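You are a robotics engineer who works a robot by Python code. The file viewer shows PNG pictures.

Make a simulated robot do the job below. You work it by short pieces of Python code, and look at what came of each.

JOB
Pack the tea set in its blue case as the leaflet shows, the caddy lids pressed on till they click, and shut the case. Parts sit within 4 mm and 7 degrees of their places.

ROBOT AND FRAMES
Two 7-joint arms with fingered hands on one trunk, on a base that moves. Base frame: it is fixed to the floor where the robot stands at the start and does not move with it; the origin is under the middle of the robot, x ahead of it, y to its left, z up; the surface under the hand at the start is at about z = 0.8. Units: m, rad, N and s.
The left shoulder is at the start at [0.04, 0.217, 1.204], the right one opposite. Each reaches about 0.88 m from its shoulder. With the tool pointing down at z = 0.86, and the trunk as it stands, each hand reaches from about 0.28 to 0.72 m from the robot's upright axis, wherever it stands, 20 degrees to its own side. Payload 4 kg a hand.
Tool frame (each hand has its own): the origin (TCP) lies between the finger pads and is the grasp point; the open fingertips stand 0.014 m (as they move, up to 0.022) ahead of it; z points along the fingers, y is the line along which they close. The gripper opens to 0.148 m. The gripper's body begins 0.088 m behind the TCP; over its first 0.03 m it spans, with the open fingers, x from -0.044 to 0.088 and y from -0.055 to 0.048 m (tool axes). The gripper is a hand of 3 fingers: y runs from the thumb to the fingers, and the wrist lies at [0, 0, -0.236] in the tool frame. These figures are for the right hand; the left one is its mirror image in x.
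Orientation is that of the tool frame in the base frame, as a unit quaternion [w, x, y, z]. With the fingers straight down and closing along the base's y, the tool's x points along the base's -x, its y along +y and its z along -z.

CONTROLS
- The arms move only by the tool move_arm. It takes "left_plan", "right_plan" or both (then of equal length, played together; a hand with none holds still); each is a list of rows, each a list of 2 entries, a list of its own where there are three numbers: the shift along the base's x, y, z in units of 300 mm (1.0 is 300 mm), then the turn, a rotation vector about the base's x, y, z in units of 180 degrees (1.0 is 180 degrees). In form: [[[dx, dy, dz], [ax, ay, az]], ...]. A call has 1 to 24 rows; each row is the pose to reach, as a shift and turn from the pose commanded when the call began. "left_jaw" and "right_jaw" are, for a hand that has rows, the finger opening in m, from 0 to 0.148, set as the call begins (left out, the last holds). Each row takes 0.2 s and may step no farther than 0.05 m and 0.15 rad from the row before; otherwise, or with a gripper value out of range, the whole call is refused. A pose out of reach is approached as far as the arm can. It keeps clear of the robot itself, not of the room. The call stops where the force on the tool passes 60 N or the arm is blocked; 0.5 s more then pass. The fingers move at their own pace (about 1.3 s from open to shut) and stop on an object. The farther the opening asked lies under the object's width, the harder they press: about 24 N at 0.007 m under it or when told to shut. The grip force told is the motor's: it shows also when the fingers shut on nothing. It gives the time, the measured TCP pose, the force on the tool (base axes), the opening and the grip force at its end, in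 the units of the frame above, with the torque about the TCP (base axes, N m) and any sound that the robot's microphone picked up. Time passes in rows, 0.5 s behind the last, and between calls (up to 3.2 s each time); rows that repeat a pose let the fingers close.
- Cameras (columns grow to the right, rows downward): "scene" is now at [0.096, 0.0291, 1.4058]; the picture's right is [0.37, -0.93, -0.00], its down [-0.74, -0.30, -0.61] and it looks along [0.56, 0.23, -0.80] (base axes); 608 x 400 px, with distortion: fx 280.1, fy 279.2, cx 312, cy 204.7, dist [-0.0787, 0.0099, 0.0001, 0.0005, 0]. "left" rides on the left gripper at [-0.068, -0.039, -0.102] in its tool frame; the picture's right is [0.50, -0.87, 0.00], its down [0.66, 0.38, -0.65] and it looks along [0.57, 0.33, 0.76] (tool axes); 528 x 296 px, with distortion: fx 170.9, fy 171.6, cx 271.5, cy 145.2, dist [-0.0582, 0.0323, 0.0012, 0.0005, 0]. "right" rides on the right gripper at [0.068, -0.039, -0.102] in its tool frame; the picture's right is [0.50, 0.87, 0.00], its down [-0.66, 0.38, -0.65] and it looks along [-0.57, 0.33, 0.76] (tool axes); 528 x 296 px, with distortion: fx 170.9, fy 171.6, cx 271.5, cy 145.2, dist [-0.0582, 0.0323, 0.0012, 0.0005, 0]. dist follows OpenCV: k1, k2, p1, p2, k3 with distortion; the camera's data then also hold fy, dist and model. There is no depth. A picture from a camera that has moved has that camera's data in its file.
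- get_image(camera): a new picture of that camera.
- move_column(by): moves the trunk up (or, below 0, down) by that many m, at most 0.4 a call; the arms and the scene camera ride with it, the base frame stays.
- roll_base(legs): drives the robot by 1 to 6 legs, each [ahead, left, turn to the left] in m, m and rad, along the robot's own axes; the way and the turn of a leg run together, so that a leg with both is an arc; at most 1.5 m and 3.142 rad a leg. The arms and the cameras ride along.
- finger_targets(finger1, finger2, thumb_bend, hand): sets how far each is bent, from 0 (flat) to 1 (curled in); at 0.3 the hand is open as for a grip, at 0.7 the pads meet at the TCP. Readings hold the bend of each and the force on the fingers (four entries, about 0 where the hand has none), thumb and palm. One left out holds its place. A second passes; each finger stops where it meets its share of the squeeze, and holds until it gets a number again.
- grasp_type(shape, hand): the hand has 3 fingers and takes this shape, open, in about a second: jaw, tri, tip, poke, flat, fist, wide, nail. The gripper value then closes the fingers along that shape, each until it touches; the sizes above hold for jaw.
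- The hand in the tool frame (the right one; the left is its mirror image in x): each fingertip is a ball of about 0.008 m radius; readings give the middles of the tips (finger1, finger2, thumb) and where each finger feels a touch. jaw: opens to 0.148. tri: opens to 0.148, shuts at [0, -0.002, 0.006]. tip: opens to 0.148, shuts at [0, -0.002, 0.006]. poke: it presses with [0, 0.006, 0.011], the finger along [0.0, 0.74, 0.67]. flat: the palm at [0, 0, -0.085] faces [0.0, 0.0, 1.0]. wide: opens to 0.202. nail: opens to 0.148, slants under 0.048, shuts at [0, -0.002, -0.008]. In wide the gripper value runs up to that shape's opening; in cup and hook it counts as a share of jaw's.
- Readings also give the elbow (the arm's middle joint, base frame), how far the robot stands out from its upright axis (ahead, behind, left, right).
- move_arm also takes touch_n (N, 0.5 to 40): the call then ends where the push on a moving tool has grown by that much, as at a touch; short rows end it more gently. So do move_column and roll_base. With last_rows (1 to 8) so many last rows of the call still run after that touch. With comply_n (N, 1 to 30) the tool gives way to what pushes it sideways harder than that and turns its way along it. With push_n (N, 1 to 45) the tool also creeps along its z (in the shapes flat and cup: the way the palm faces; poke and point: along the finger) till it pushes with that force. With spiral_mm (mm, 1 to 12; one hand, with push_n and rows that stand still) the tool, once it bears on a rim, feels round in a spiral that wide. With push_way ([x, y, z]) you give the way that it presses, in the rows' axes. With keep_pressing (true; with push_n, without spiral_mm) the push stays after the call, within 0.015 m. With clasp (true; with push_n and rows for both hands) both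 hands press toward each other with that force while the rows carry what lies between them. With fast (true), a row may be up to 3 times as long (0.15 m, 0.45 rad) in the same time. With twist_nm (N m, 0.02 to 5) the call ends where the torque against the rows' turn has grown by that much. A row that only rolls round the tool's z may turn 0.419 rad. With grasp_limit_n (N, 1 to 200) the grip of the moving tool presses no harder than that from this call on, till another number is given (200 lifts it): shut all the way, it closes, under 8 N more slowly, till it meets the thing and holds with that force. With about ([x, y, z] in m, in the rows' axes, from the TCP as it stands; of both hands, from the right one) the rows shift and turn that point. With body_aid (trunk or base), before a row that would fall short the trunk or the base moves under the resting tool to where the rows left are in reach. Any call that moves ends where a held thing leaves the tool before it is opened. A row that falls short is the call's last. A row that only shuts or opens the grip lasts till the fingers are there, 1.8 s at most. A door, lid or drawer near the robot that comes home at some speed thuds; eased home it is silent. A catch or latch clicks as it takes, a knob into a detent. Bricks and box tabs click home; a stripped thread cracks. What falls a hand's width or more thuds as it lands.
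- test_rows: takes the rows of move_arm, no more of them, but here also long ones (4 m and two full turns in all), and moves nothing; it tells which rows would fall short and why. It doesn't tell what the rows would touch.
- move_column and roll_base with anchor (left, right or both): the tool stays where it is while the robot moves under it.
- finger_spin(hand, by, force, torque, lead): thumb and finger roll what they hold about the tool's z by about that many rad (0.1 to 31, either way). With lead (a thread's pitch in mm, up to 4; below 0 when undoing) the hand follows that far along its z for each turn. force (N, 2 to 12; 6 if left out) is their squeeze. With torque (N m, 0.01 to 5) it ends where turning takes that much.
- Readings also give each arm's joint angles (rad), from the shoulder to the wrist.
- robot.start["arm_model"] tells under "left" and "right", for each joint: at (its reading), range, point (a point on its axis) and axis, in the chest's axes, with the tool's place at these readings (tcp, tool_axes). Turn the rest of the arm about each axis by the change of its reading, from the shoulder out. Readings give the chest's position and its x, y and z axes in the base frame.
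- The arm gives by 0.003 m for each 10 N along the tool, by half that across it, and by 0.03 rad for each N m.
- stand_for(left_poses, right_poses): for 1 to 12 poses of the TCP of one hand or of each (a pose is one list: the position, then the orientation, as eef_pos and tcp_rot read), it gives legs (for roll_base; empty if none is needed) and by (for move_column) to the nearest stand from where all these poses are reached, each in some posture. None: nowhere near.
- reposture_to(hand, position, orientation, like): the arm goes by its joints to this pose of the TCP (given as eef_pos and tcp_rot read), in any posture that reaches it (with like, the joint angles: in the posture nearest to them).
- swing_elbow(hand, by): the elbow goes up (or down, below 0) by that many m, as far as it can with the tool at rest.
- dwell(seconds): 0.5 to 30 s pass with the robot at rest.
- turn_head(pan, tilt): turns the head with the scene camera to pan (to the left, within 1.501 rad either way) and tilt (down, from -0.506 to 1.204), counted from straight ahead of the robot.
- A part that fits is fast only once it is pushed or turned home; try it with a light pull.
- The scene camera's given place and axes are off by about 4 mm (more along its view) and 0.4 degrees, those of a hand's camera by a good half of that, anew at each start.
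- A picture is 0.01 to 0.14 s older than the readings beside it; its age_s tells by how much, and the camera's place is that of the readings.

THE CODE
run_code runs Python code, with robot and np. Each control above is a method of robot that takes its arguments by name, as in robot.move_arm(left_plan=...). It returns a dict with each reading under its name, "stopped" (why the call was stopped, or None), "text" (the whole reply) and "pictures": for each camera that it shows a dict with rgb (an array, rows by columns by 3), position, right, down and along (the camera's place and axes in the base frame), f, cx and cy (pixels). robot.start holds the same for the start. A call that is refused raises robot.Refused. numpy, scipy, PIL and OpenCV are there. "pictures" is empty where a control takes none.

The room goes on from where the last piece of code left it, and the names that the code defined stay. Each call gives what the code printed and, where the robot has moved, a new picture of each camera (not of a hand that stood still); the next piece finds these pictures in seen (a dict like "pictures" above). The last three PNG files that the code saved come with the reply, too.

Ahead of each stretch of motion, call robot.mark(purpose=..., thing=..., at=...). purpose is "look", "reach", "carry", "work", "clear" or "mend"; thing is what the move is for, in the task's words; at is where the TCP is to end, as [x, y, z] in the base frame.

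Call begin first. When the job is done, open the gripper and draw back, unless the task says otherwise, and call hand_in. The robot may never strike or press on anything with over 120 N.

Request:
begin()

```text
The code runs in /workdir/runs/start0.
time_s: 0.0
left_eef_pos: [0.3696, 0.2621, 1.1075]
left_tcp_rot: [-0.001, 0.001, 1.0, -0.001]
left_wrist_force: [0.2, 0.0, 0.1]
left_moment: [-0.04, 0.0, -0.02]
left_finger_gap: 0.148
left_grasp_force: 0.1
left_shape: jaw
left_bend: [0.3, 0.3, 0.3]
left_finger forces: [0.0, 0.1, 0.1, 0.0, 0.1, 0.0]
left_fingertips: [[-0.0707, 0.0409, 0.0055], [0.0708, 0.041, 0.006], [-0.0001, -0.0816, 0.0059]]
left_joint angles: [1.822, 0.991, -1.361, 2.19, -2.049, 2.3, -1.152]
left_elbow: [0.2534, 0.5075, 1.2669]
right_eef_pos: [0.4395, -0.1042, 1.1308]
right_tcp_rot: [0.0, 0.001, 1.0, 0.0]
right_wrist_force: [0.4, 0.0, 0.2]
right_moment: [-0.02, -0.01, -0.01]
right_finger_gap: 0.1478
right_grasp_force: 0.1
right_shape: jaw
right_bend: [0.3, 0.3, 0.3]
right_finger forces: [0.1, 0.0, 0.0, 0.1, 0.1, 0.0]
right_fingertips: [[0.0713, 0.0409, 0.0059], [-0.0708, 0.0407, 0.0057], [-0.0005, -0.082, 0.0057]]
right_joint angles: [1.874, 0.504, -1.443, 1.845, -2.005, 2.185, 2.192]
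right_elbow: [0.36, -0.3674, 1.309]
trunk travel left (down, up): [-0.375, 0.131]
robot x, y, heading: [0.0009, -0.0061, 0.004]
stands out: [0.523, 0.276, 0.575, 0.429]
chest position: [0.0058, 0.0007, 1.2041]
chest axes: [[1.0, 0.0, -0.0042], [0.0, 1.0, -0.0008], [0.0042, 0.0008, 1.0]]
head pan, tilt: [0.38, 0.916]
at 0 s; pictures: scene, right, left
```

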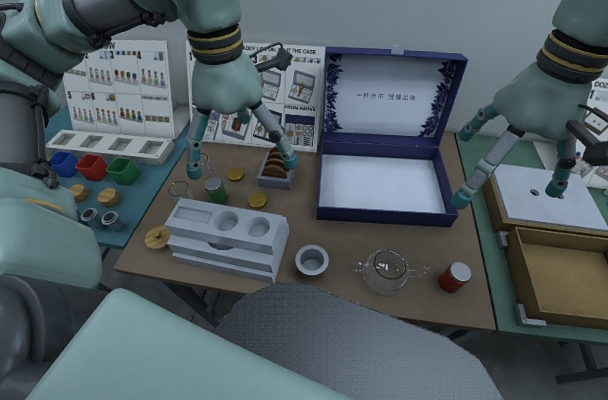

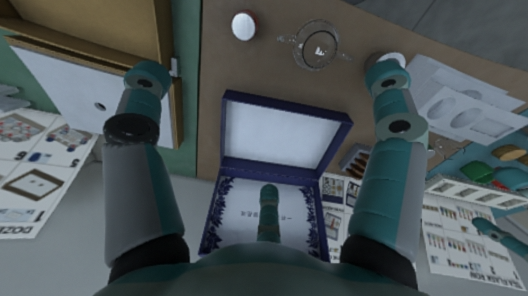

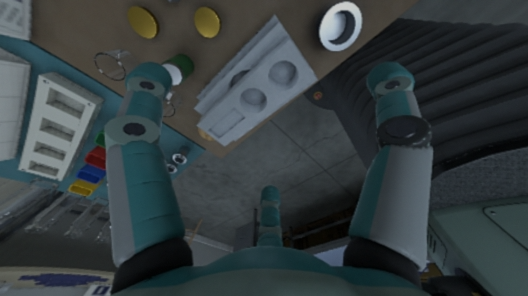

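```python
import os, json
from PIL import Image
print(os.getcwd(), os.listdir('.'))
print(robot.start.keys())
for k,v in robot.start['pictures'].items():
    print(k, {a:(b if a!='rgb' else b.shape) for a,b in v.items()})
print(robot.start['arm_model'])
def save(rgb, name, box=None, s=3):
    im = Image.fromarray(np.asarray(rgb).astype(np.uint8))
    if box is not None: im = im.crop(box)
    im = im.resize((int(im.width*s), int(im.height*s)), Image.LANCZOS)
    im.save(name)
P=robot.start['pictures']
save(P['scene']['rgb'],'a.png',None,2.5)
save(P['scene']['rgb'],'b.png',(160,30,340,180),7)
save(P['scene']['rgb'],'c.png',(120,130,350,300),6)
```

```text
/workdir/runs/start0 ['now.json', '.link', '.new', '.mark', '.shown', 'printed.txt', 'pics']
dict_keys(['stopped', 'text', 'time_s', 'left_eef_pos', 'left_tcp_rot', 'left_wrist_force', 'left_moment', 'left_finger_gap', 'left_grasp_force', 'left_shape', 'left_bend', 'left_finger forces', 'left_fingertips', 'left_joint angles', 'left_elbow', 'right_eef_pos', 'right_tcp_rot', 'right_wrist_force', 'right_moment', 'right_finger_gap', 'right_grasp_force', 'right_shape', 'right_bend', 'right_finger forces', 'right_fingertips', 'right_joint angles', 'right_elbow', 'trunk travel left (down, up)', 'robot x, y, heading', 'stands out', 'chest position', 'chest axes', 'head pan, tilt', 'pictures', 'arm_model'])
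scene {'position': array([0.096 , 0.0291, 1.4058]), 'right': array([ 3.716e-01, -9.284e-01, -8.000e-04]), 'down': array([-0.7387, -0.2951, -0.606 ]), 'along': array([ 0.5623,  0.2258, -0.7955]), 'f': 280.1, 'cx': 312.0, 'cy': 204.7, 'fy': 279.2, 'dist': array([-0.0787,  0.0099,  0.0001,  0.0005,  0.    ]), 'model': 'radial', 'age_s': 0.054, 'rgb': (400, 608, 3)}
right {'position': array([ 0.3733, -0.1436,  1.2325]), 'right': array([-0.4988,  0.8667,  0.0018]), 'down': array([0.6568, 0.3766, 0.6533]), 'along': array([ 0.5655,  0.327 , -0.7571]), 'f': 170.9, 'cx': 271.5, 'cy': 145.2, 'fy': 171.6, 'dist': array([-0.0582,  0.0323,  0.0012,  0.0005,  0.    ]), 'model': 'radial', 'age_s': 0.037, 'rgb': (296, 528, 3)}
left {'position': array([0.4374, 0.2226, 1.2084]), 'right': array([-0.5009, -0.8655,  0.0018]), 'down': array([-0.6537,  0.3797,  0.6546]), 'along': array([-0.5673,  0.3267, -0.7559]), 'f': 170.9, 'cx': 271.5, 'cy': 145.2, 'fy': 171.6, 'dist': array([-0.0582,  0.0323,  0.0012,  0.0005,  0.    ]), 'model': 'radial', 'age_s': 0.055, 'rgb': (296, 528, 3)}
{'left': {'at': [1.82265, 0.99152, -1.36188, 2.19004, -2.04902, 2.29947, -1.15192], 'range': [[-1.15192, 2.96706], [-0.40143, 2.56563], [-2.56563, 2.56563], [0.03491, 2.51327], [-2.86234, 2.86234], [-2.86234, 2.86234], [-3.00197, 3.00197]], 'point': [[0.0349, 0.1455, 0.0011], [0.0349, 0.2156, 0.0011], [0.0929, 0.3073, 0.0164], [0.2505, 0.5051, 0.0643], [0.3026, 0.4343, 0.0971], [0.3583, 0.2602, 0.1445], [0.3587, 0.2602, 0.0895]], 'axis': [[0.0, -1.0, -0.0008], [-0.2532, -0.0008, 0.9674], [-0.5295, -0.8368, -0.1393], [0.4156, -0.1128, -0.9025], [-0.2948, 0.922, -0.2509], [0.3484, 0.7908, 0.5032], [-0.0075, -0.0005, 1.0]], 'slides': [False, False, False, False, False, False, False], 'tcp': [0.3601, 0.2603, -0.0912], 'tool_axes':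 [[-1.0, 0.0, -0.0076], [0.0, 1.0, 0.0005], [0.0075, 0.0005, -1.0]]}, 'right': {'at': [1.87466, 0.50457, -1.44339, 1.84394, -2.00573, 2.18602, 2.19178], 'range': [[-1.15192, 2.96706], [-0.40143, 2.56563], [-2.56563, 2.56563], [0.03491, 2.51327], [-2.86234, 2.86234], [-2.86234, 2.86234], [-3.00197, 3.00197]], 'point': [[0.0349, -0.1474, 0.0009], [0.0349, -0.2175, 0.0008], [0.1263, -0.2705, 0.0299], [0.3522, -0.368, 0.1057], [0.3955, -0.2891, 0.132], [0.4291, -0.1066, 0.1671], [0.4295, -0.1064, 0.1121]], 'axis': [[0.0, -1.0, -0.0008], [0.3033, 0.0007, -0.9529], [0.8342, -0.4836, 0.2651], [-0.3593, -0.112, 0.9265], [0.1778, 0.9664, 0.1858], [-0.4994, 0.706, -0.5022], [0.0069, 0.002, -1.0]], 'slides': [False, False, False, False, False, False, False], 'tcp': [0.4307, -0.1061, -0.0686], 'tool_axes': [[-1.0, 0.0014, -0.0069], [0.0014, 1.0, 0.002], [0.0069, 0.002, -1.0]]}}
at 0 s; pictures: a.png, b.png, c.png
```

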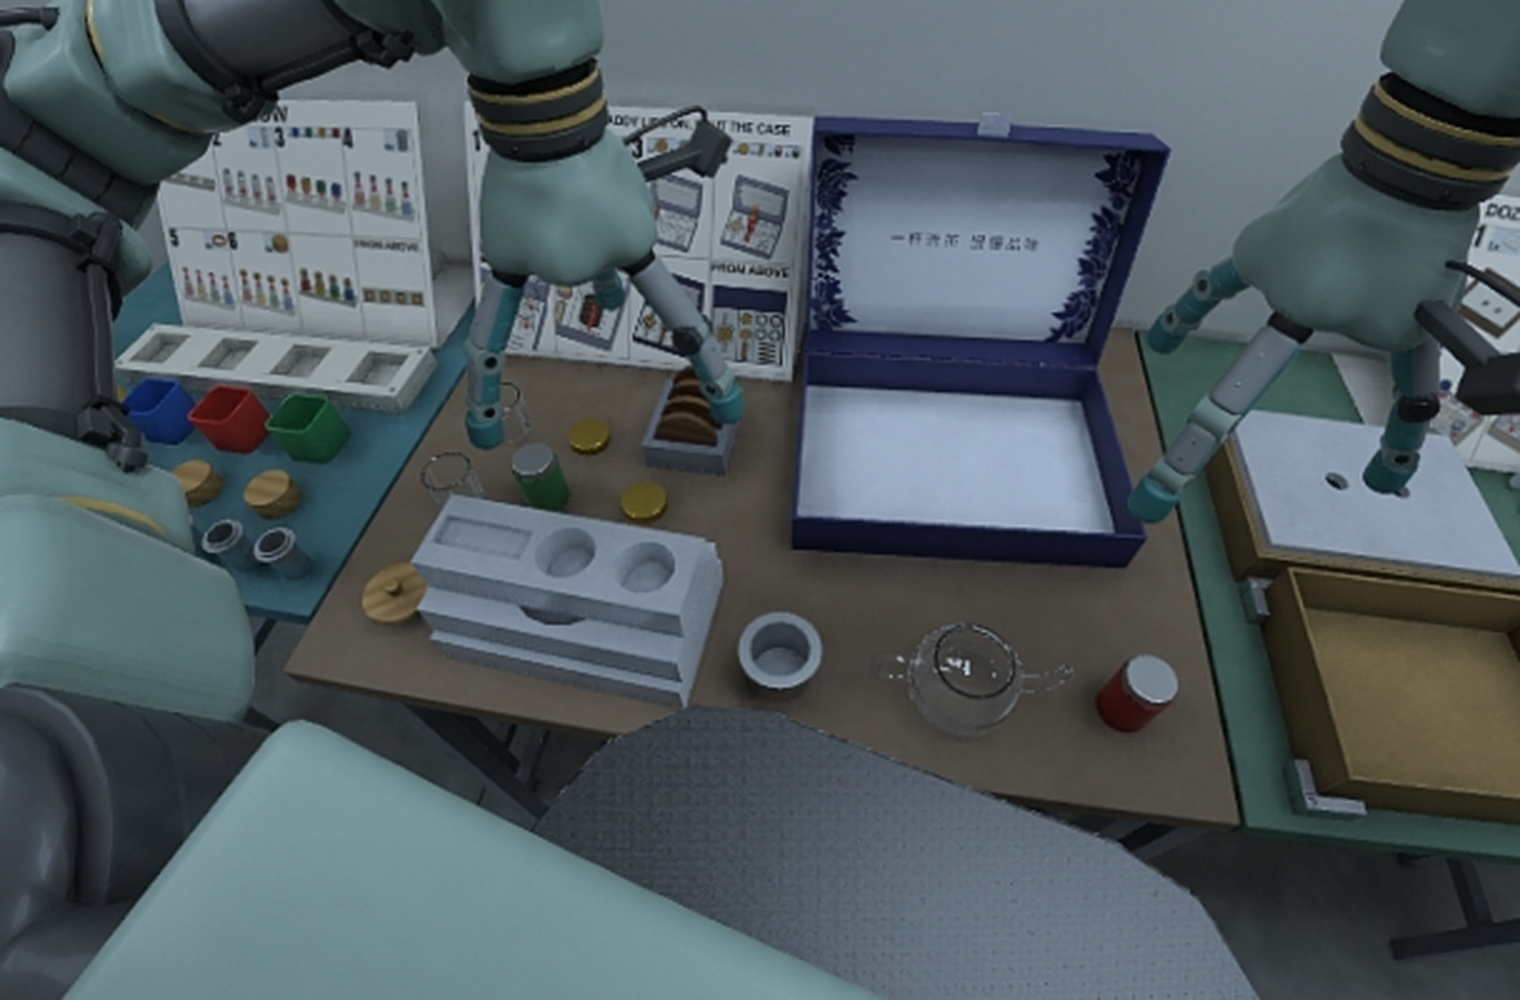

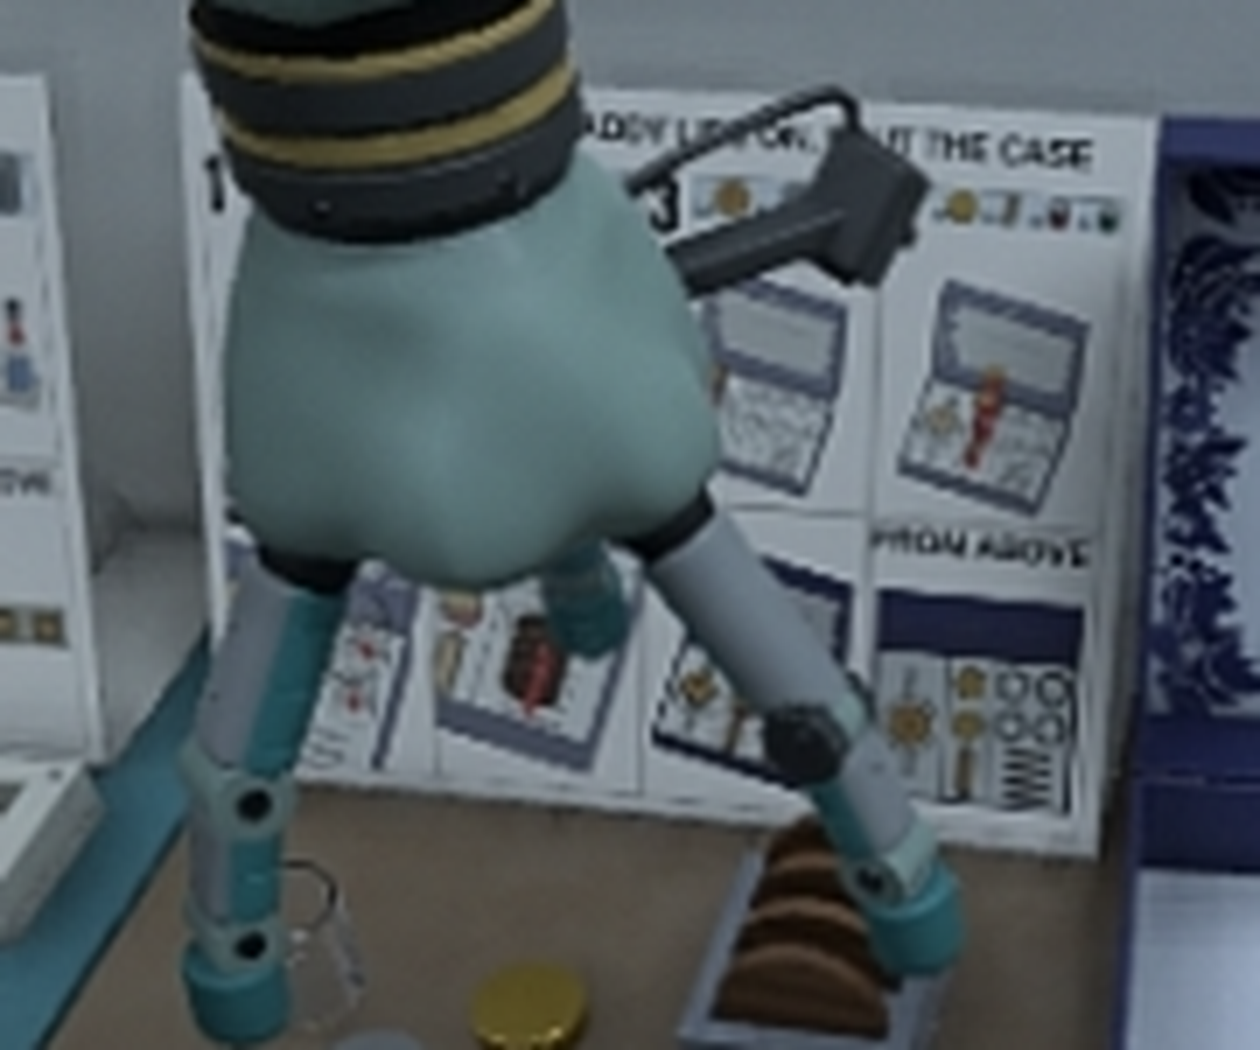

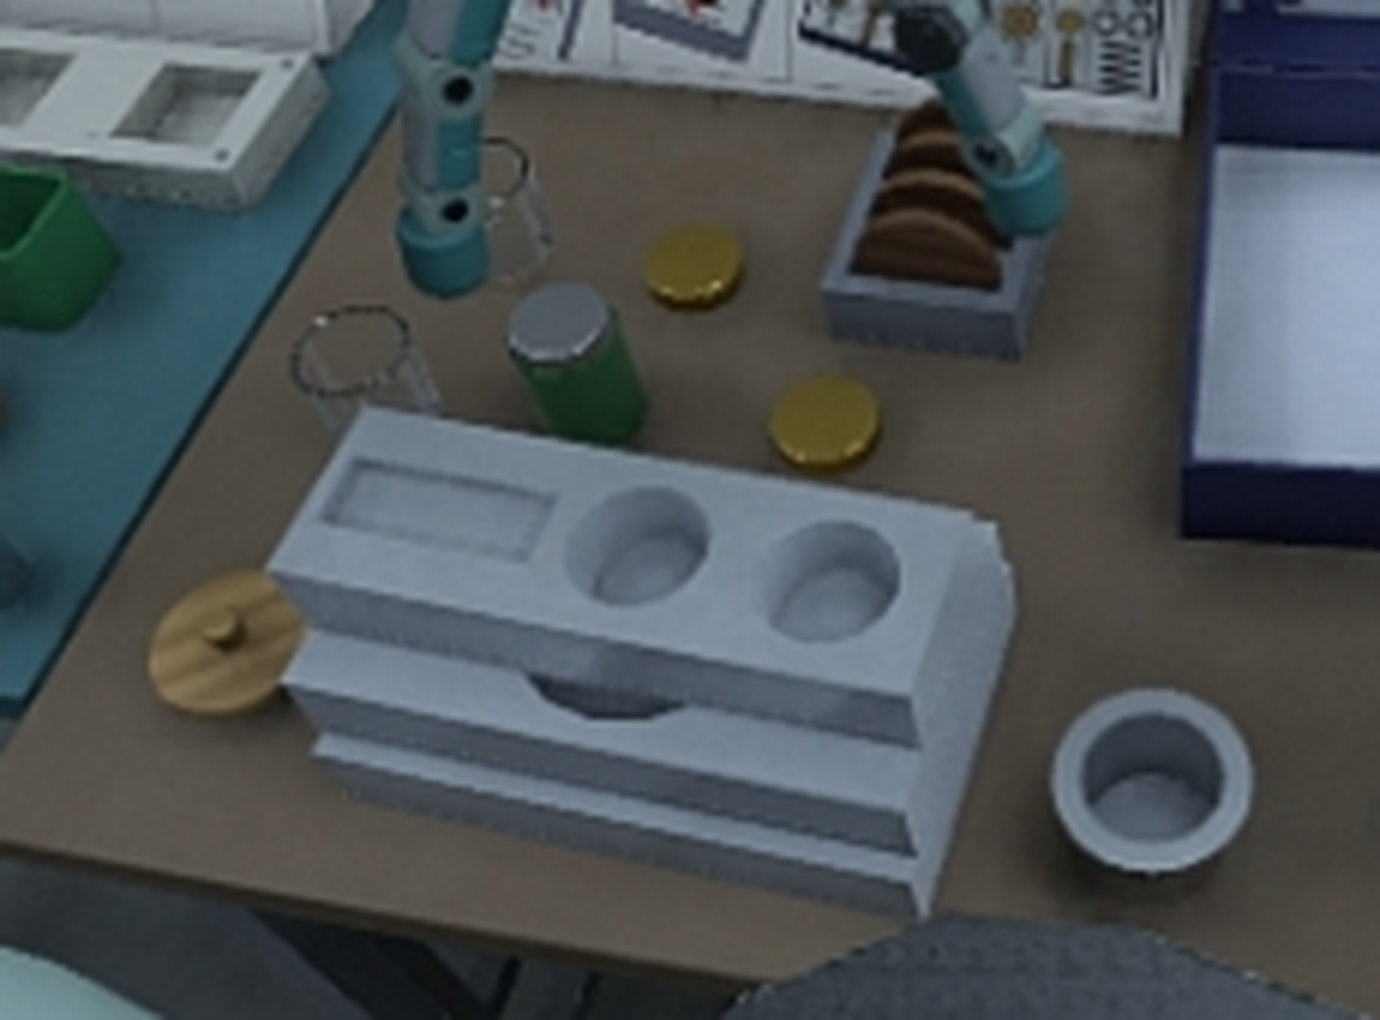

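```python
import cv2
from scipy.spatial.transform import Rotation as Rot
from PIL import ImageDraw
def K(c): return np.array([[c['f'],0,c['cx']],[0,c.get('fy',c['f']),c['cy']],[0,0,1.]])
def Rc(c):
    M=np.stack([c['right'],c['down'],c['along']],1).astype(float)
    u,s,vt=np.linalg.svd(M); return u@vt
def ray(c,uv):
    uv=np.array(uv,float).reshape(-1,1,2)
    n=cv2.undistortPointsIter(uv,K(c),np.array(c['dist'],float),None,None,(cv2.TERM_CRITERIA_COUNT|cv2.TERM_CRITERIA_EPS,100,1e-10)).reshape(-1,2)
    d=np.c_[n,np.ones(len(n))]@Rc(c).T
    return d/np.linalg.norm(d,axis=1,keepdims=True)
def onz(c,uv,z):
    d=ray(c,uv); p=np.array(c['position'])
    t=(z-p[2])/d[:,2]
    r=p+d*t[:,None]
    return r[0] if np.ndim(uv)==1 else r
def proj(c,X):
    X=np.array(X,float).reshape(-1,3)
    q=(X-np.array(c['position']))@Rc(c)
    x=q[:,0]/q[:,2]; y=q[:,1]/q[:,2]
    k1,k2,p1,p2,k3=c['dist']; r2=x*x+y*y
    f=1+k1*r2+k2*r2*r2+k3*r2**3
    xd=x*f+2*p1*x*y+p2*(r2+2*x*x); yd=y*f+p1*(r2+2*y*y)+2*p2*x*y
    return np.c_[xd*c['f']+c['cx'], yd*c.get('fy',c['f'])+c['cy']]
def tri(obs):
    A=np.zeros((3,3));b=np.zeros(3)
    for c,uv in obs:
        d=ray(c,uv)[0];M=np.eye(3)-np.outer(d,d);A+=M;b+=M@np.array(c['position'])
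    X=np.linalg.solve(A,b)
    return X,[np.round(proj(c,X)[0]-np.array(uv),1) for c,uv in obs]
def zoom(c,name,box=None,s=4,grid=10,gain=1.0,pts=None,lines=None):
    rgb=np.asarray(c['rgb']); H,W=rgb.shape[:2]
    if box is None: box=(0,0,W,H)
    im=Image.fromarray(np.clip(rgb.astype(float)*gain,0,255).astype(np.uint8)).crop(box)
    im=im.resize((int(im.width*s),int(im.height*s)),Image.BICUBIC)
    d=ImageDraw.Draw(im)
    f=lambda u,v:((u+0.5-box[0])*s,(v+0.5-box[1])*s)
    if grid:
        for u in range((box[0]//grid+1)*grid,box[2],grid):
            x,_=f(u,0); d.line([(x,0),(x,8)],fill=(255,255,0)); d.text((x+2,8),str(u),fill=(255,255,0))
        for v in range((box[1]//grid+1)*grid,box[3],grid):
            _,y=f(0,v); d.line([(0,y),(8,y)],fill=(255,255,0)); d.text((10,y-5),str(v),fill=(255,255,0))
    if pts is not None:
        for p in proj(c,pts):
            x,y=f(*p); d.ellipse([x-2,y-2,x+2,y+2],outline=(255,0,0))
    if lines is not None:
        for L in lines:
            d.line([f(*p) for p in proj(c,L)],fill=(255,0,0),width=1)
    im.save(name)
def rect(c,name,x0,x1,y0,y1,z,res=0.0005,gain=1.0,step=0.02,lines=None):
    # top view of plane z: up = +x, left = +y
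    xs=np.arange(x1,x0,-res); ys=np.arange(y1,y0,-res)
    X,Y=np.meshgrid(xs,ys,indexing='ij')
    Pw=np.c_[X.ravel(),Y.ravel(),np.full(X.size,z)]
    uv=proj(c,Pw).reshape(X.shape+(2,)).astype(np.float32)
    out=cv2.remap(np.asarray(c['rgb']).astype(np.uint8),uv[...,0],uv[...,1],cv2.INTER_CUBIC)
    q=((Pw-np.array(c['position']))@Rc(c))
    bad=((q[:,2]<=0)|(np.hypot(q[:,0],q[:,1])/np.maximum(q[:,2],1e-6)>2.2)).reshape(X.shape); out[bad]=0
    im=Image.fromarray(np.clip(out.astype(float)*gain,0,255).astype(np.uint8)); d=ImageDraw.Draw(im)
    if step:
        gx=np.arange(np.ceil(x0/step)*step,x1,step); gy=np.arange(np.ceil(y0/step)*step,y1,step)
        for x in gx: d.text((2,(x1-x)/res-5),'%.2f'%x,fill=(255,255,0))
        for y in gy: d.text(((y1-y)/res-12,2),'%.2f'%y,fill=(255,255,0))
        for x in gx:
            for y in gy:
                u=(y1-y)/res;v=(x1-x)/res; d.line([(u-2,v),(u+2,v)],fill=(255,255,0)); d.line([(u,v-2),(u,v+2)],fill=(255,255,0))
    if lines is not None:
        for L in lines: d.line([((y1-p[1])/res,(x1-p[0])/res) for p in L],fill=(255,0,0))
    if name: im.save(name)
    return im
S0=P['scene'];R0=P['right'];L0=P['left']
zoom(R0,'a.png',None,3,20,1.3)
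zoom(L0,'b.png',None,3,20,1.3)
rect(S0,'c.png',0.15,0.85,-0.35,0.65,0.8,0.0007,1.3,0.05)
```

```text
at 0 s; pictures: a.png, b.png, c.png
```

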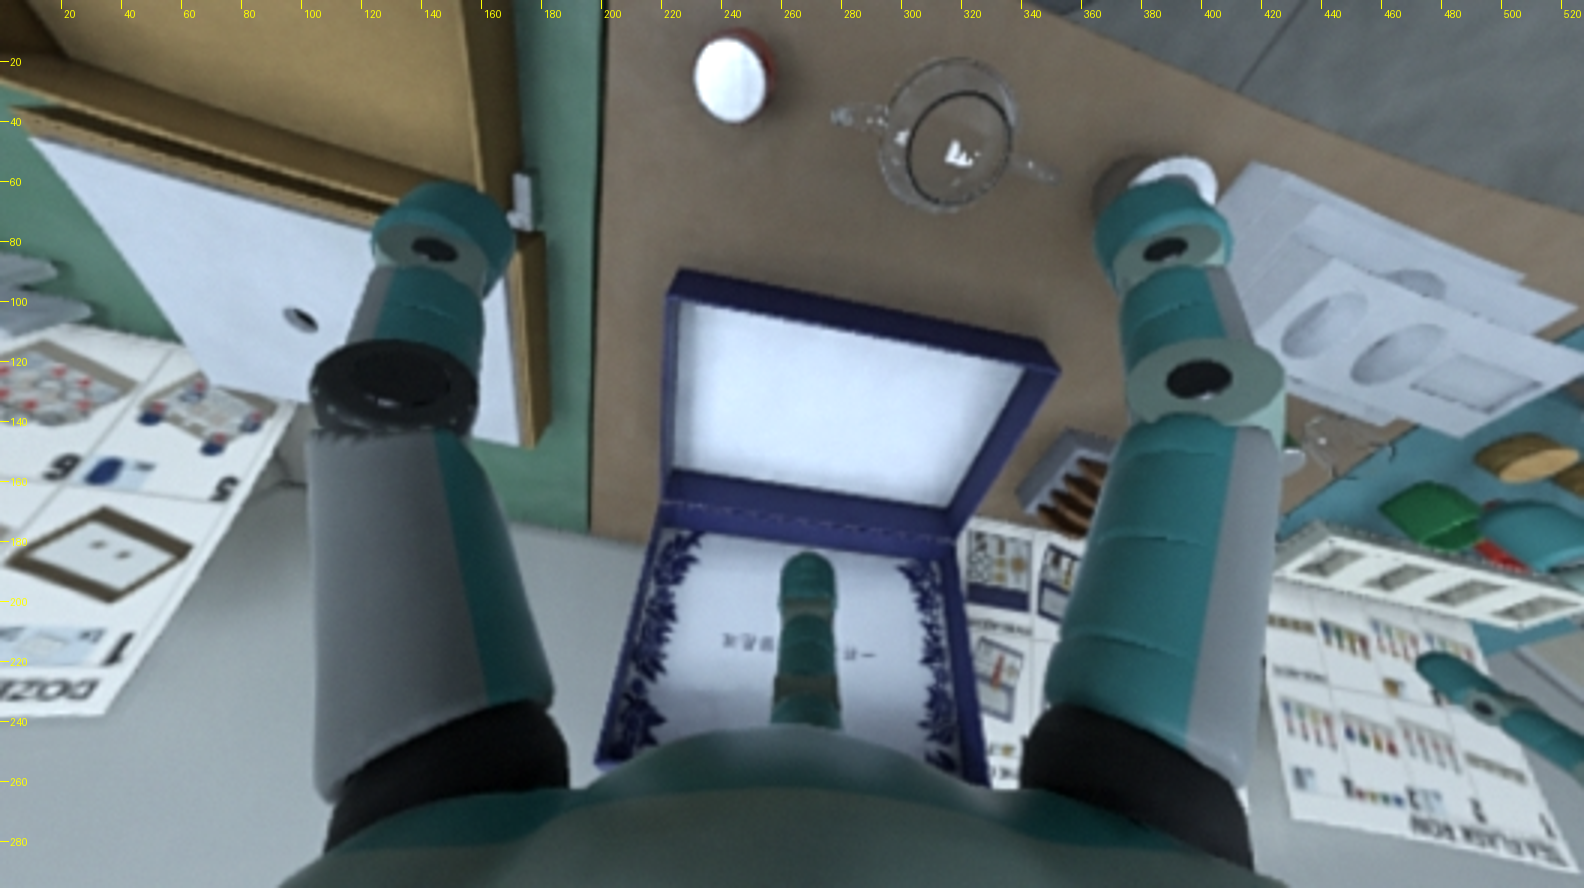

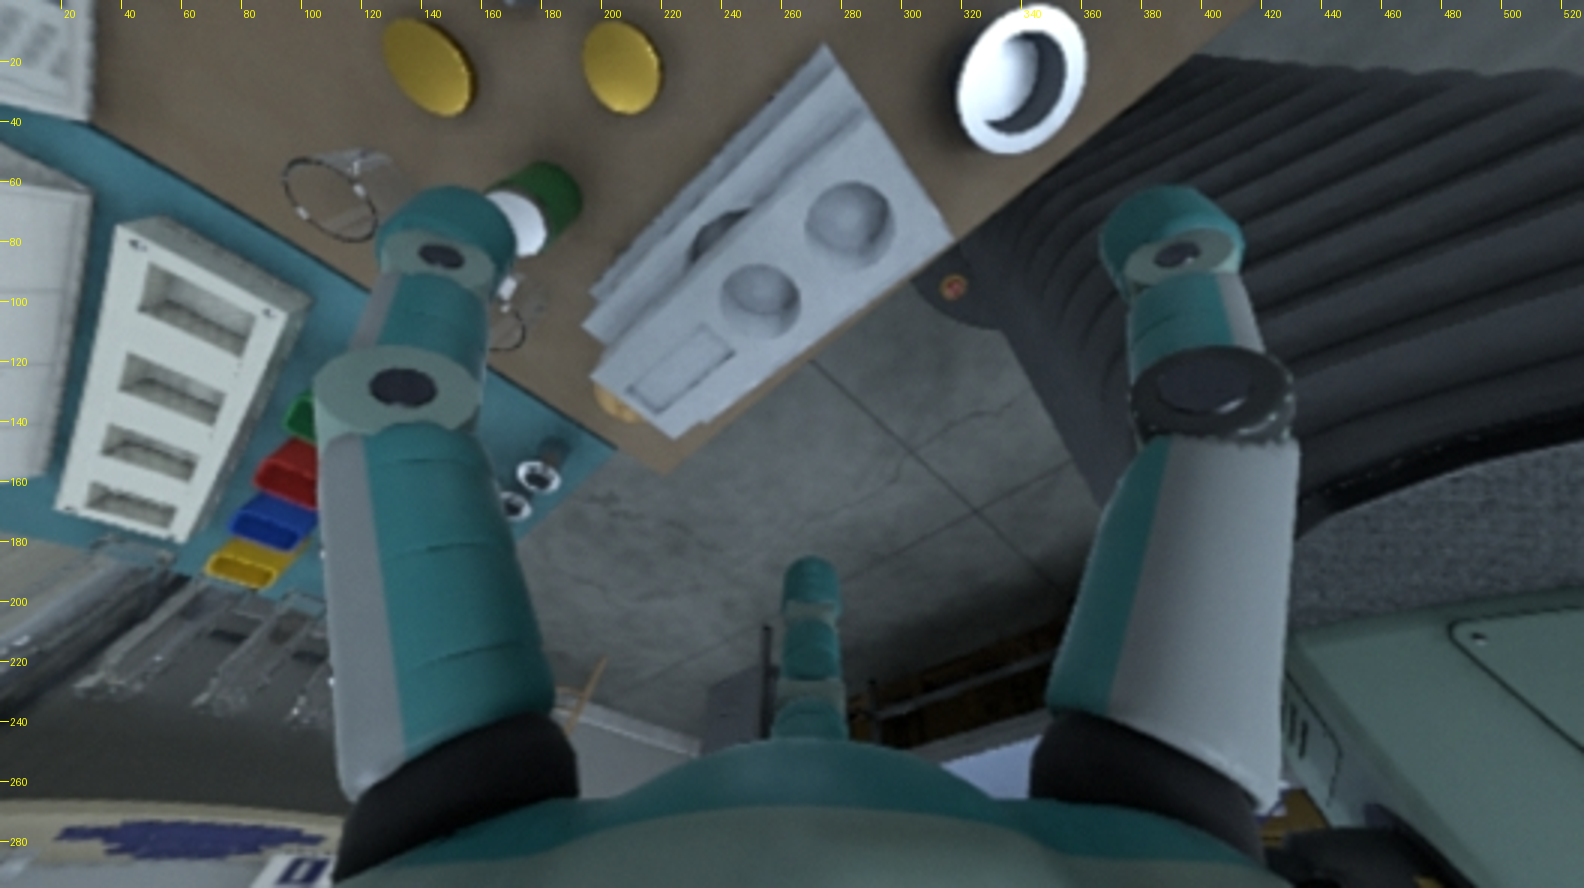

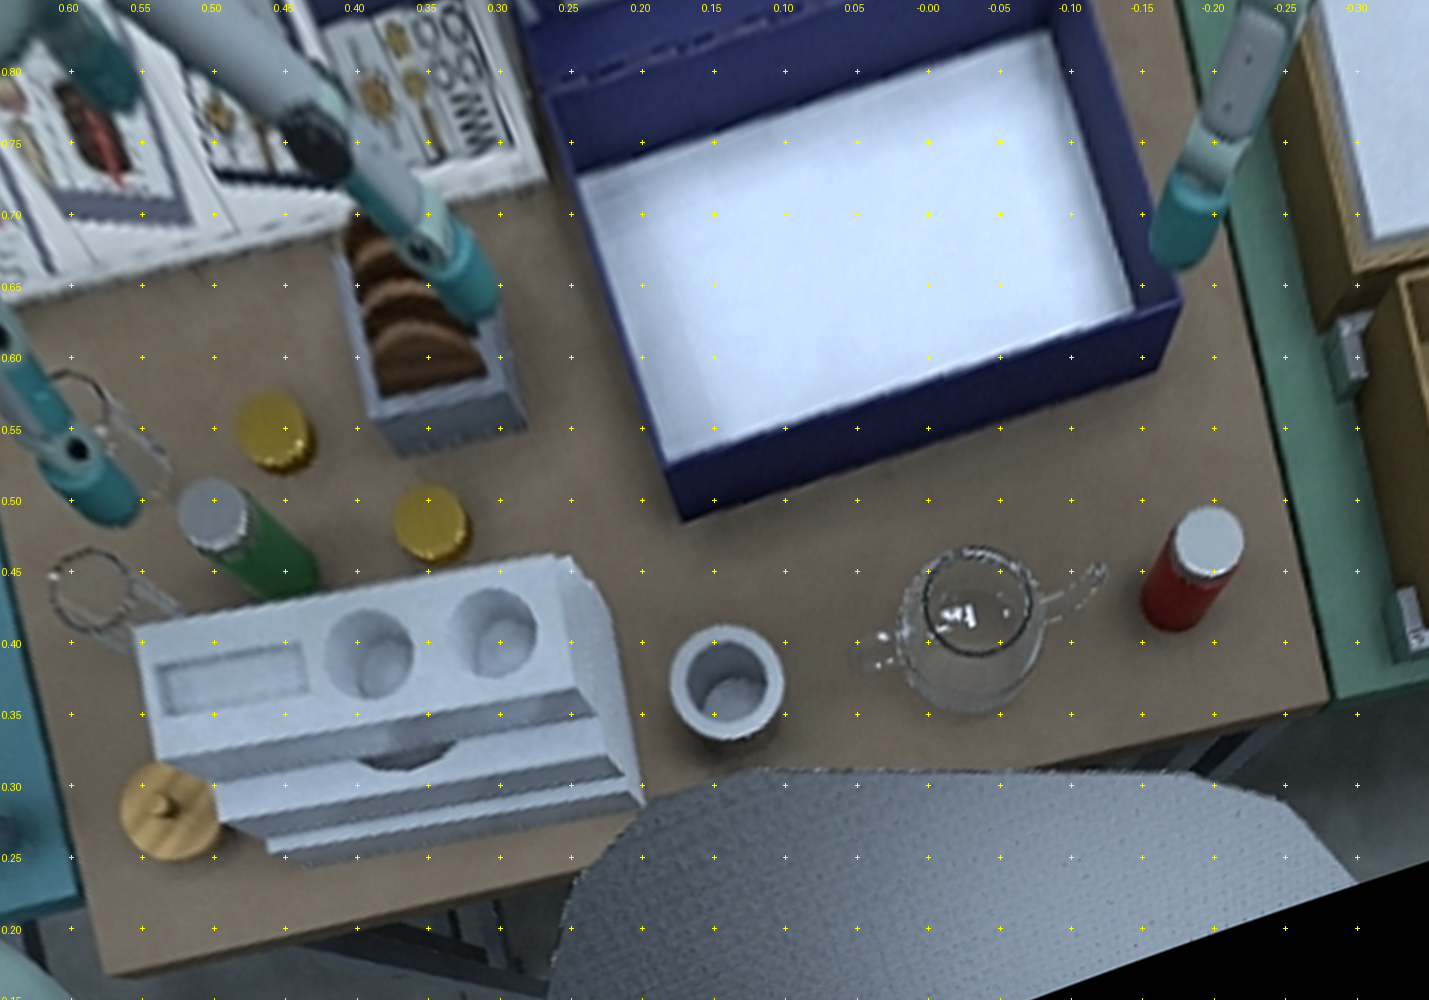

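```python
zoom(S0,'a.png',(150,185,300,295),9,10,1.4)
zoom(L0,'b.png',(180,0,330,160),8,10,1.2)
zoom(R0,'c.png',(390,40,528,160),9,10,1.1)
def Rdown(psi):
    a=np.radians(psi); y=np.array([np.cos(a),np.sin(a),0]); z=np.array([0,0,-1.]); return Rot.from_matrix(np.stack([np.cross(y,z),y,z],1))
def q2R(q): return Rot.from_quat([q[1],q[2],q[3],q[0]])
def R2q(R):
    q=R.as_quat(); return [float(q[3]),float(q[0]),float(q[1]),float(q[2])]
def pose(p,psi): return [float(x) for x in p]+R2q(Rdown(psi))
for name,l,r in [('case far L',[pose([0.74,0.10,0.86],107)],None),('case far R',None,[pose([0.78,-0.07,0.86],107)]),('both',[pose([0.74,0.10,0.86],107),pose([0.34,0.33,0.88],12),pose([0.27,0.52,0.82],100)],[pose([0.78,-0.07,0.86],107),pose([0.38,-0.03,0.86],200)])]:
    kw={}
    if l: kw['left_poses']=l
    if r: kw['right_poses']=r
    try:
        o=robot.stand_for(**kw); print(name,o['text'] if isinstance(o,dict) else o)
    except Exception as e: print(name,e)
```

```text
case far L legs: [[0.075, -0.075, 0.0], [0.0, 0.0, -1.047]]
by: 0.0
case far R legs: [[0.075, 0.0, 0.0], [0.0, 0.0, 1.047]]
by: -0.2
both legs: None
by: None
at 0 s; pictures: scene, a.png, b.png, c.png
```

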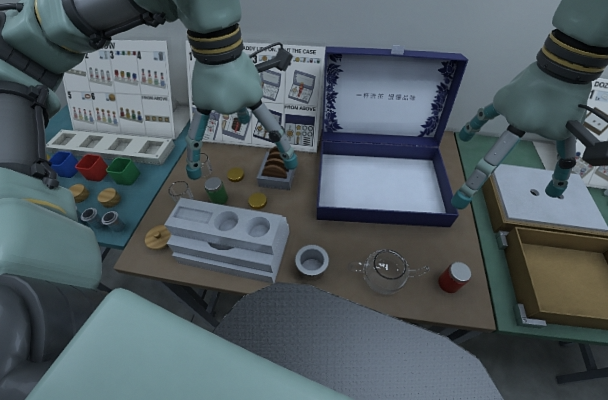

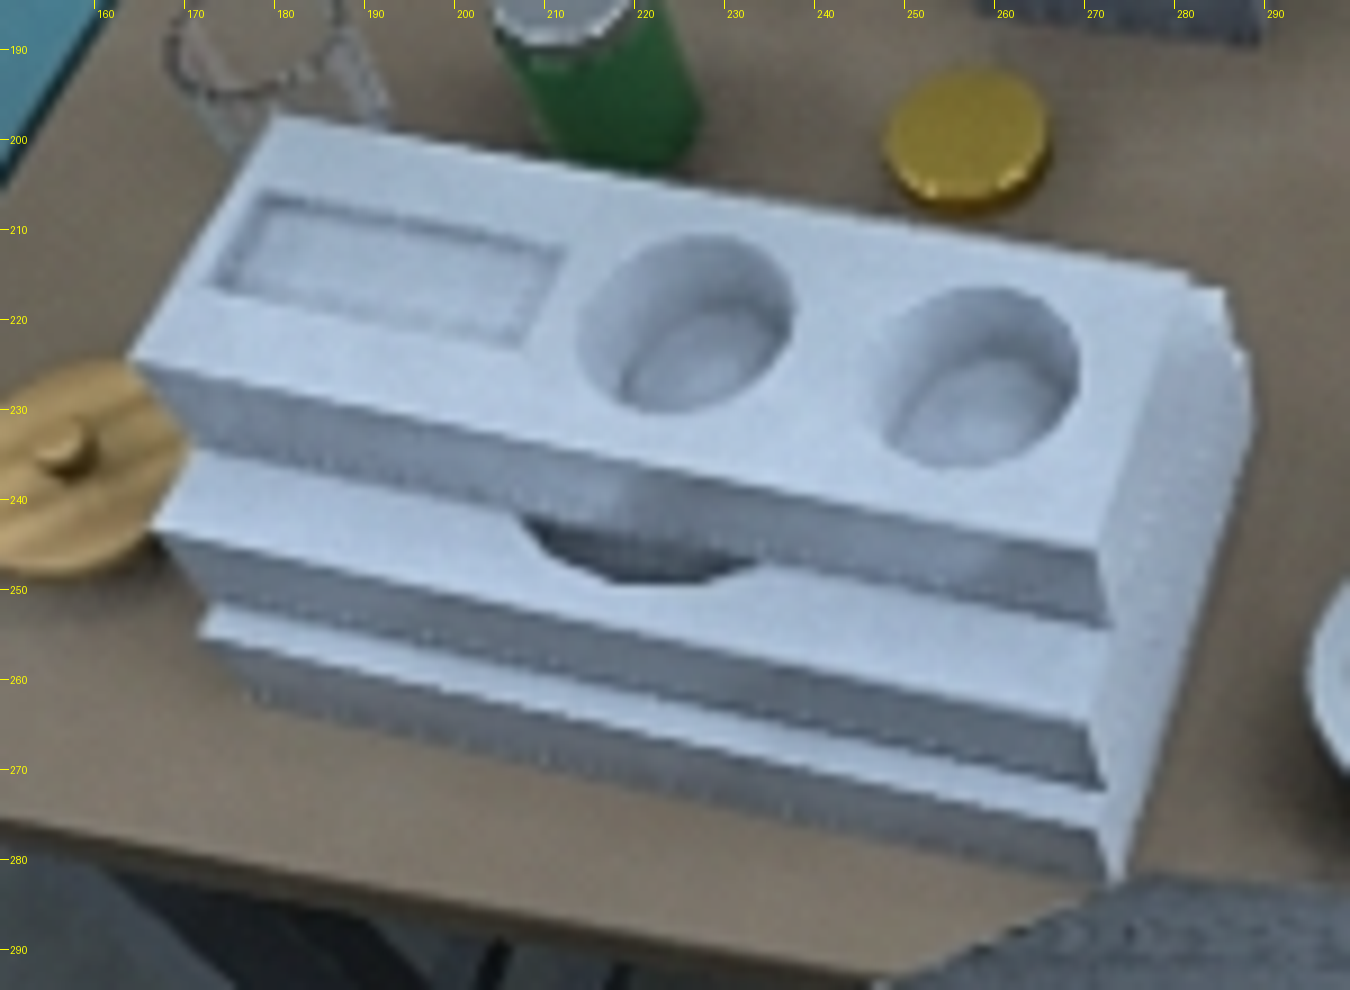

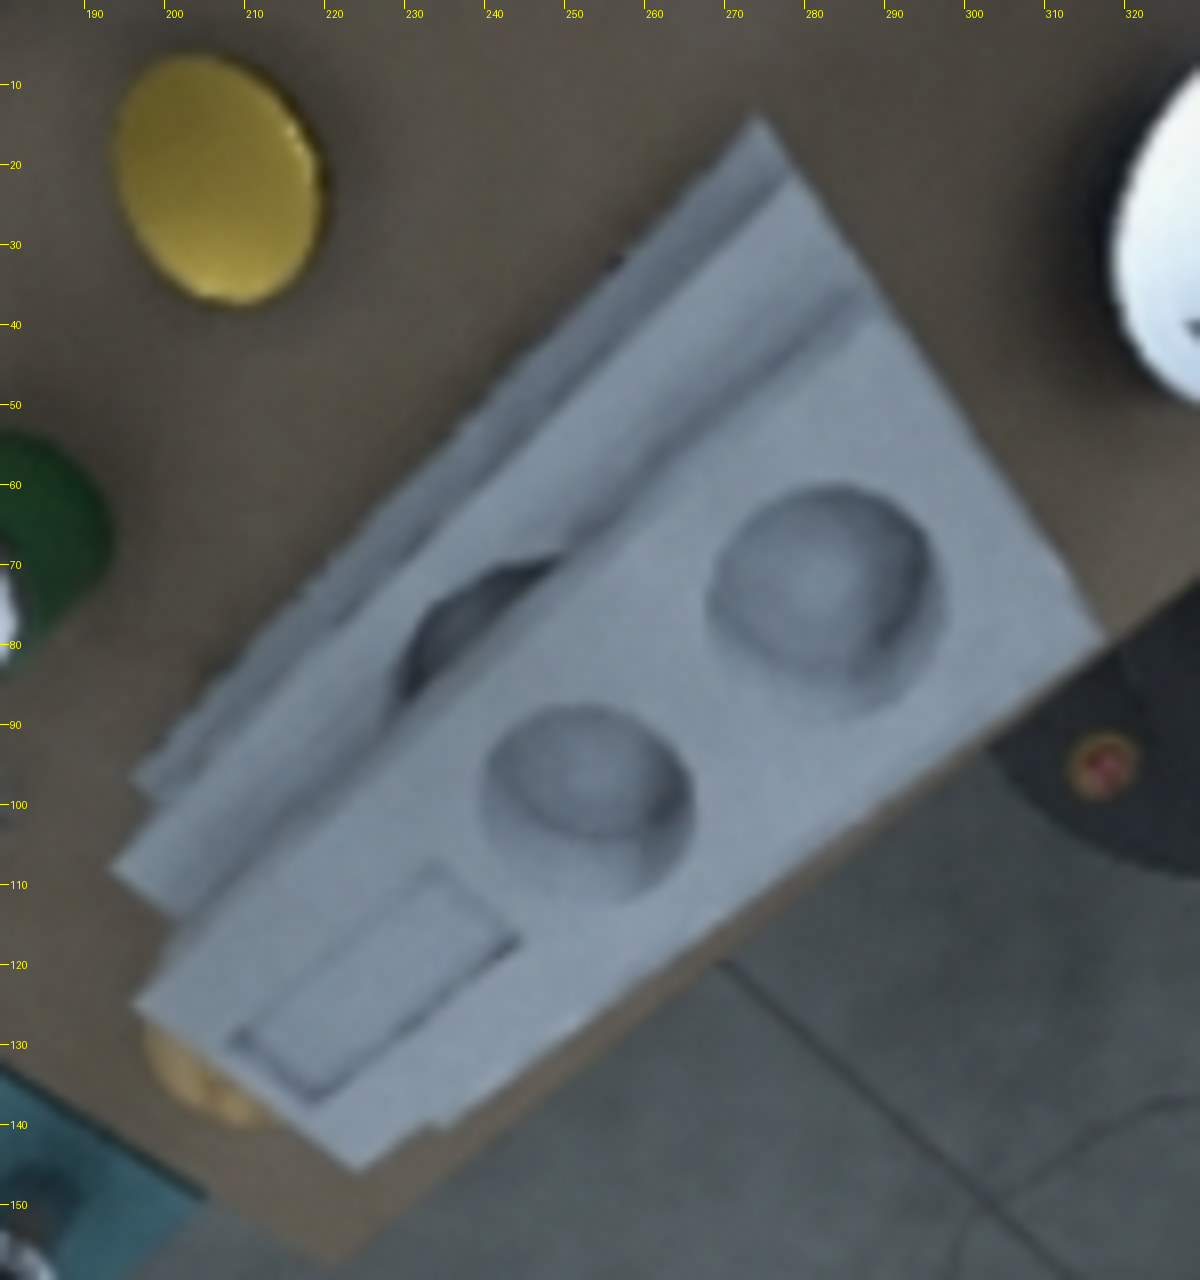

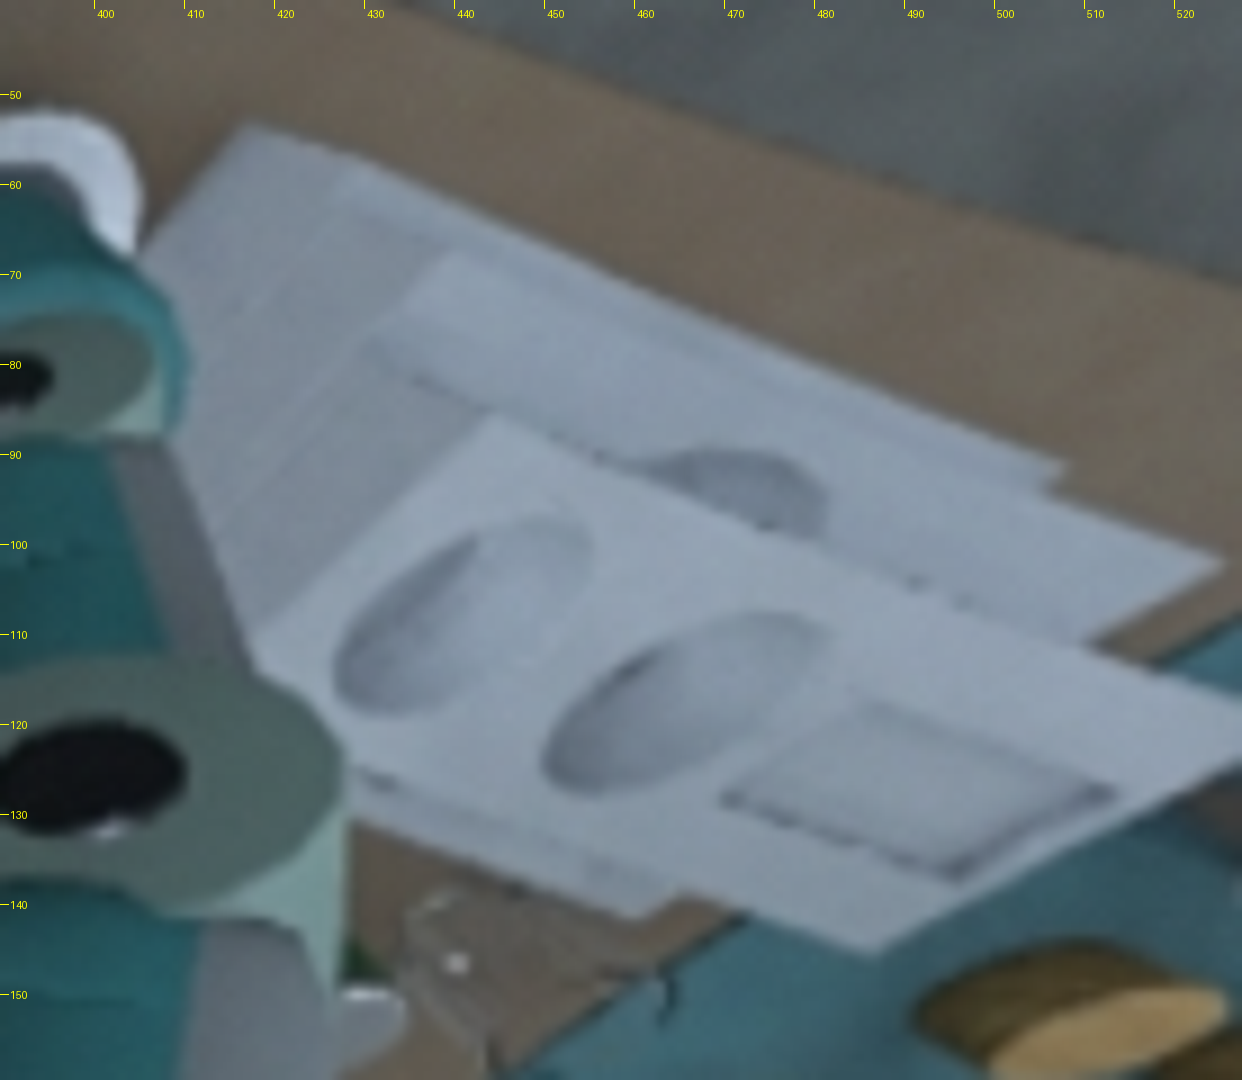

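```python
def Z(box,s): return lambda X,Y:(box[0]+X/s-0.5, box[1]+Y/s-0.5)
a=Z((150,185),9); b=Z((180,0),8); c=Z((390,40),9)
np.set_printoptions(precision=4,suppress=True,linewidth=160)
T={
'top far-left':[(S0,a(275,114)),(L0,b(130,1003)),(R0,c(876,957))],
'top near-left':[(S0,a(128,356)),(L0,b(358,1173))],
'top near-right':[(S0,a(1097,549)),(L0,b(1108,636)),(R0,c(497,415))],
'top far-right':[(S0,a(1188,271)),(L0,b(880,312))],
'hole1':[(S0,a(686,324)),(L0,b(588,805)),(R0,c(688,703))],
'hole2':[(S0,a(973,377)),(L0,b(826,603)),(R0,c(465,616))],
'mid near-left':[(S0,a(152,526)),(R0,c(1227,564))],
'mid far-left':[(L0,b(108,868)),(R0,c(637,920))],
'mid near-right':[(S0,a(1088,722)),(R0,c(452,254))],
'mid far-right':[(S0,a(1225,288)),(L0,b(794,178))],
'bot near-left':[(S0,a(198,636)),(R0,c(1071,463))],
'bot far-right':[(S0,a(1247,353)),(L0,b(759,112))],
'bot near-right-bottom':[(S0,a(1116,887)),(R0,c(245,122))],
}
for k,o in T.items():
    X,e=tri(o); print(k,X,e)
zoom(S0,'a.png',(305,35,480,235),6,10,1.8)
zoom(R0,'b.png',(190,80,360,270),6,10,1.6)
```

```text
top far-left [0.3466 0.4525 0.9199] [array([-0.2,  0.7]), array([ 0.3, -0.4]), array([0.2, 0.8])]
top near-left [0.2739 0.4379 0.9228] [array([-0.2, -0.1]), array([ 0.1, -0.2])]
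top near-right [0.3132 0.2036 0.9211] [array([-0.7,  0.8]), array([ 0.4, -2.4]), array([1.9, 0.2])]
top far-right [0.3883 0.2187 0.9224] [array([-1.2,  0. ]), array([ 1. , -1.6])]
hole1 [0.3313 0.3211 0.9183] [array([-0.6,  0.9]), array([ 0.7, -0.4]), array([-0.5,  1.3])]
hole2 [0.3441 0.2524 0.9169] [array([-0.9,  0.9]), array([ 1. , -0.8]), array([-0.4,  1.2])]
mid near-left [0.2507 0.4337 0.8792] [array([0.2, 0.7]), array([-0.1,  0.8])]
mid far-left [0.3673 0.4635 0.8722] [array([-0.1, -0.3]), array([ 0.4, -0.1])]
mid near-right [0.293  0.1997 0.8787] [array([0.1, 0.3]), array([-0. ,  0.3])]
mid far-right [0.4106 0.2228 0.8833] [array([-1.1,  0.1]), array([ 0.9, -1.6])]
bot near-left [0.2411 0.4325 0.8382] [array([0.2, 1. ]), array([-0.1,  1. ])]
bot far-right [0.4208 0.2244 0.8381] [array([-0.9,  0.1]), array([ 0.7, -1.3])]
bot near-right-bottom [0.2842 0.1978 0.7988] [array([0.3, 0.8]), array([-0. ,  0.9])]
at 0 s; pictures: a.png, b.png
```

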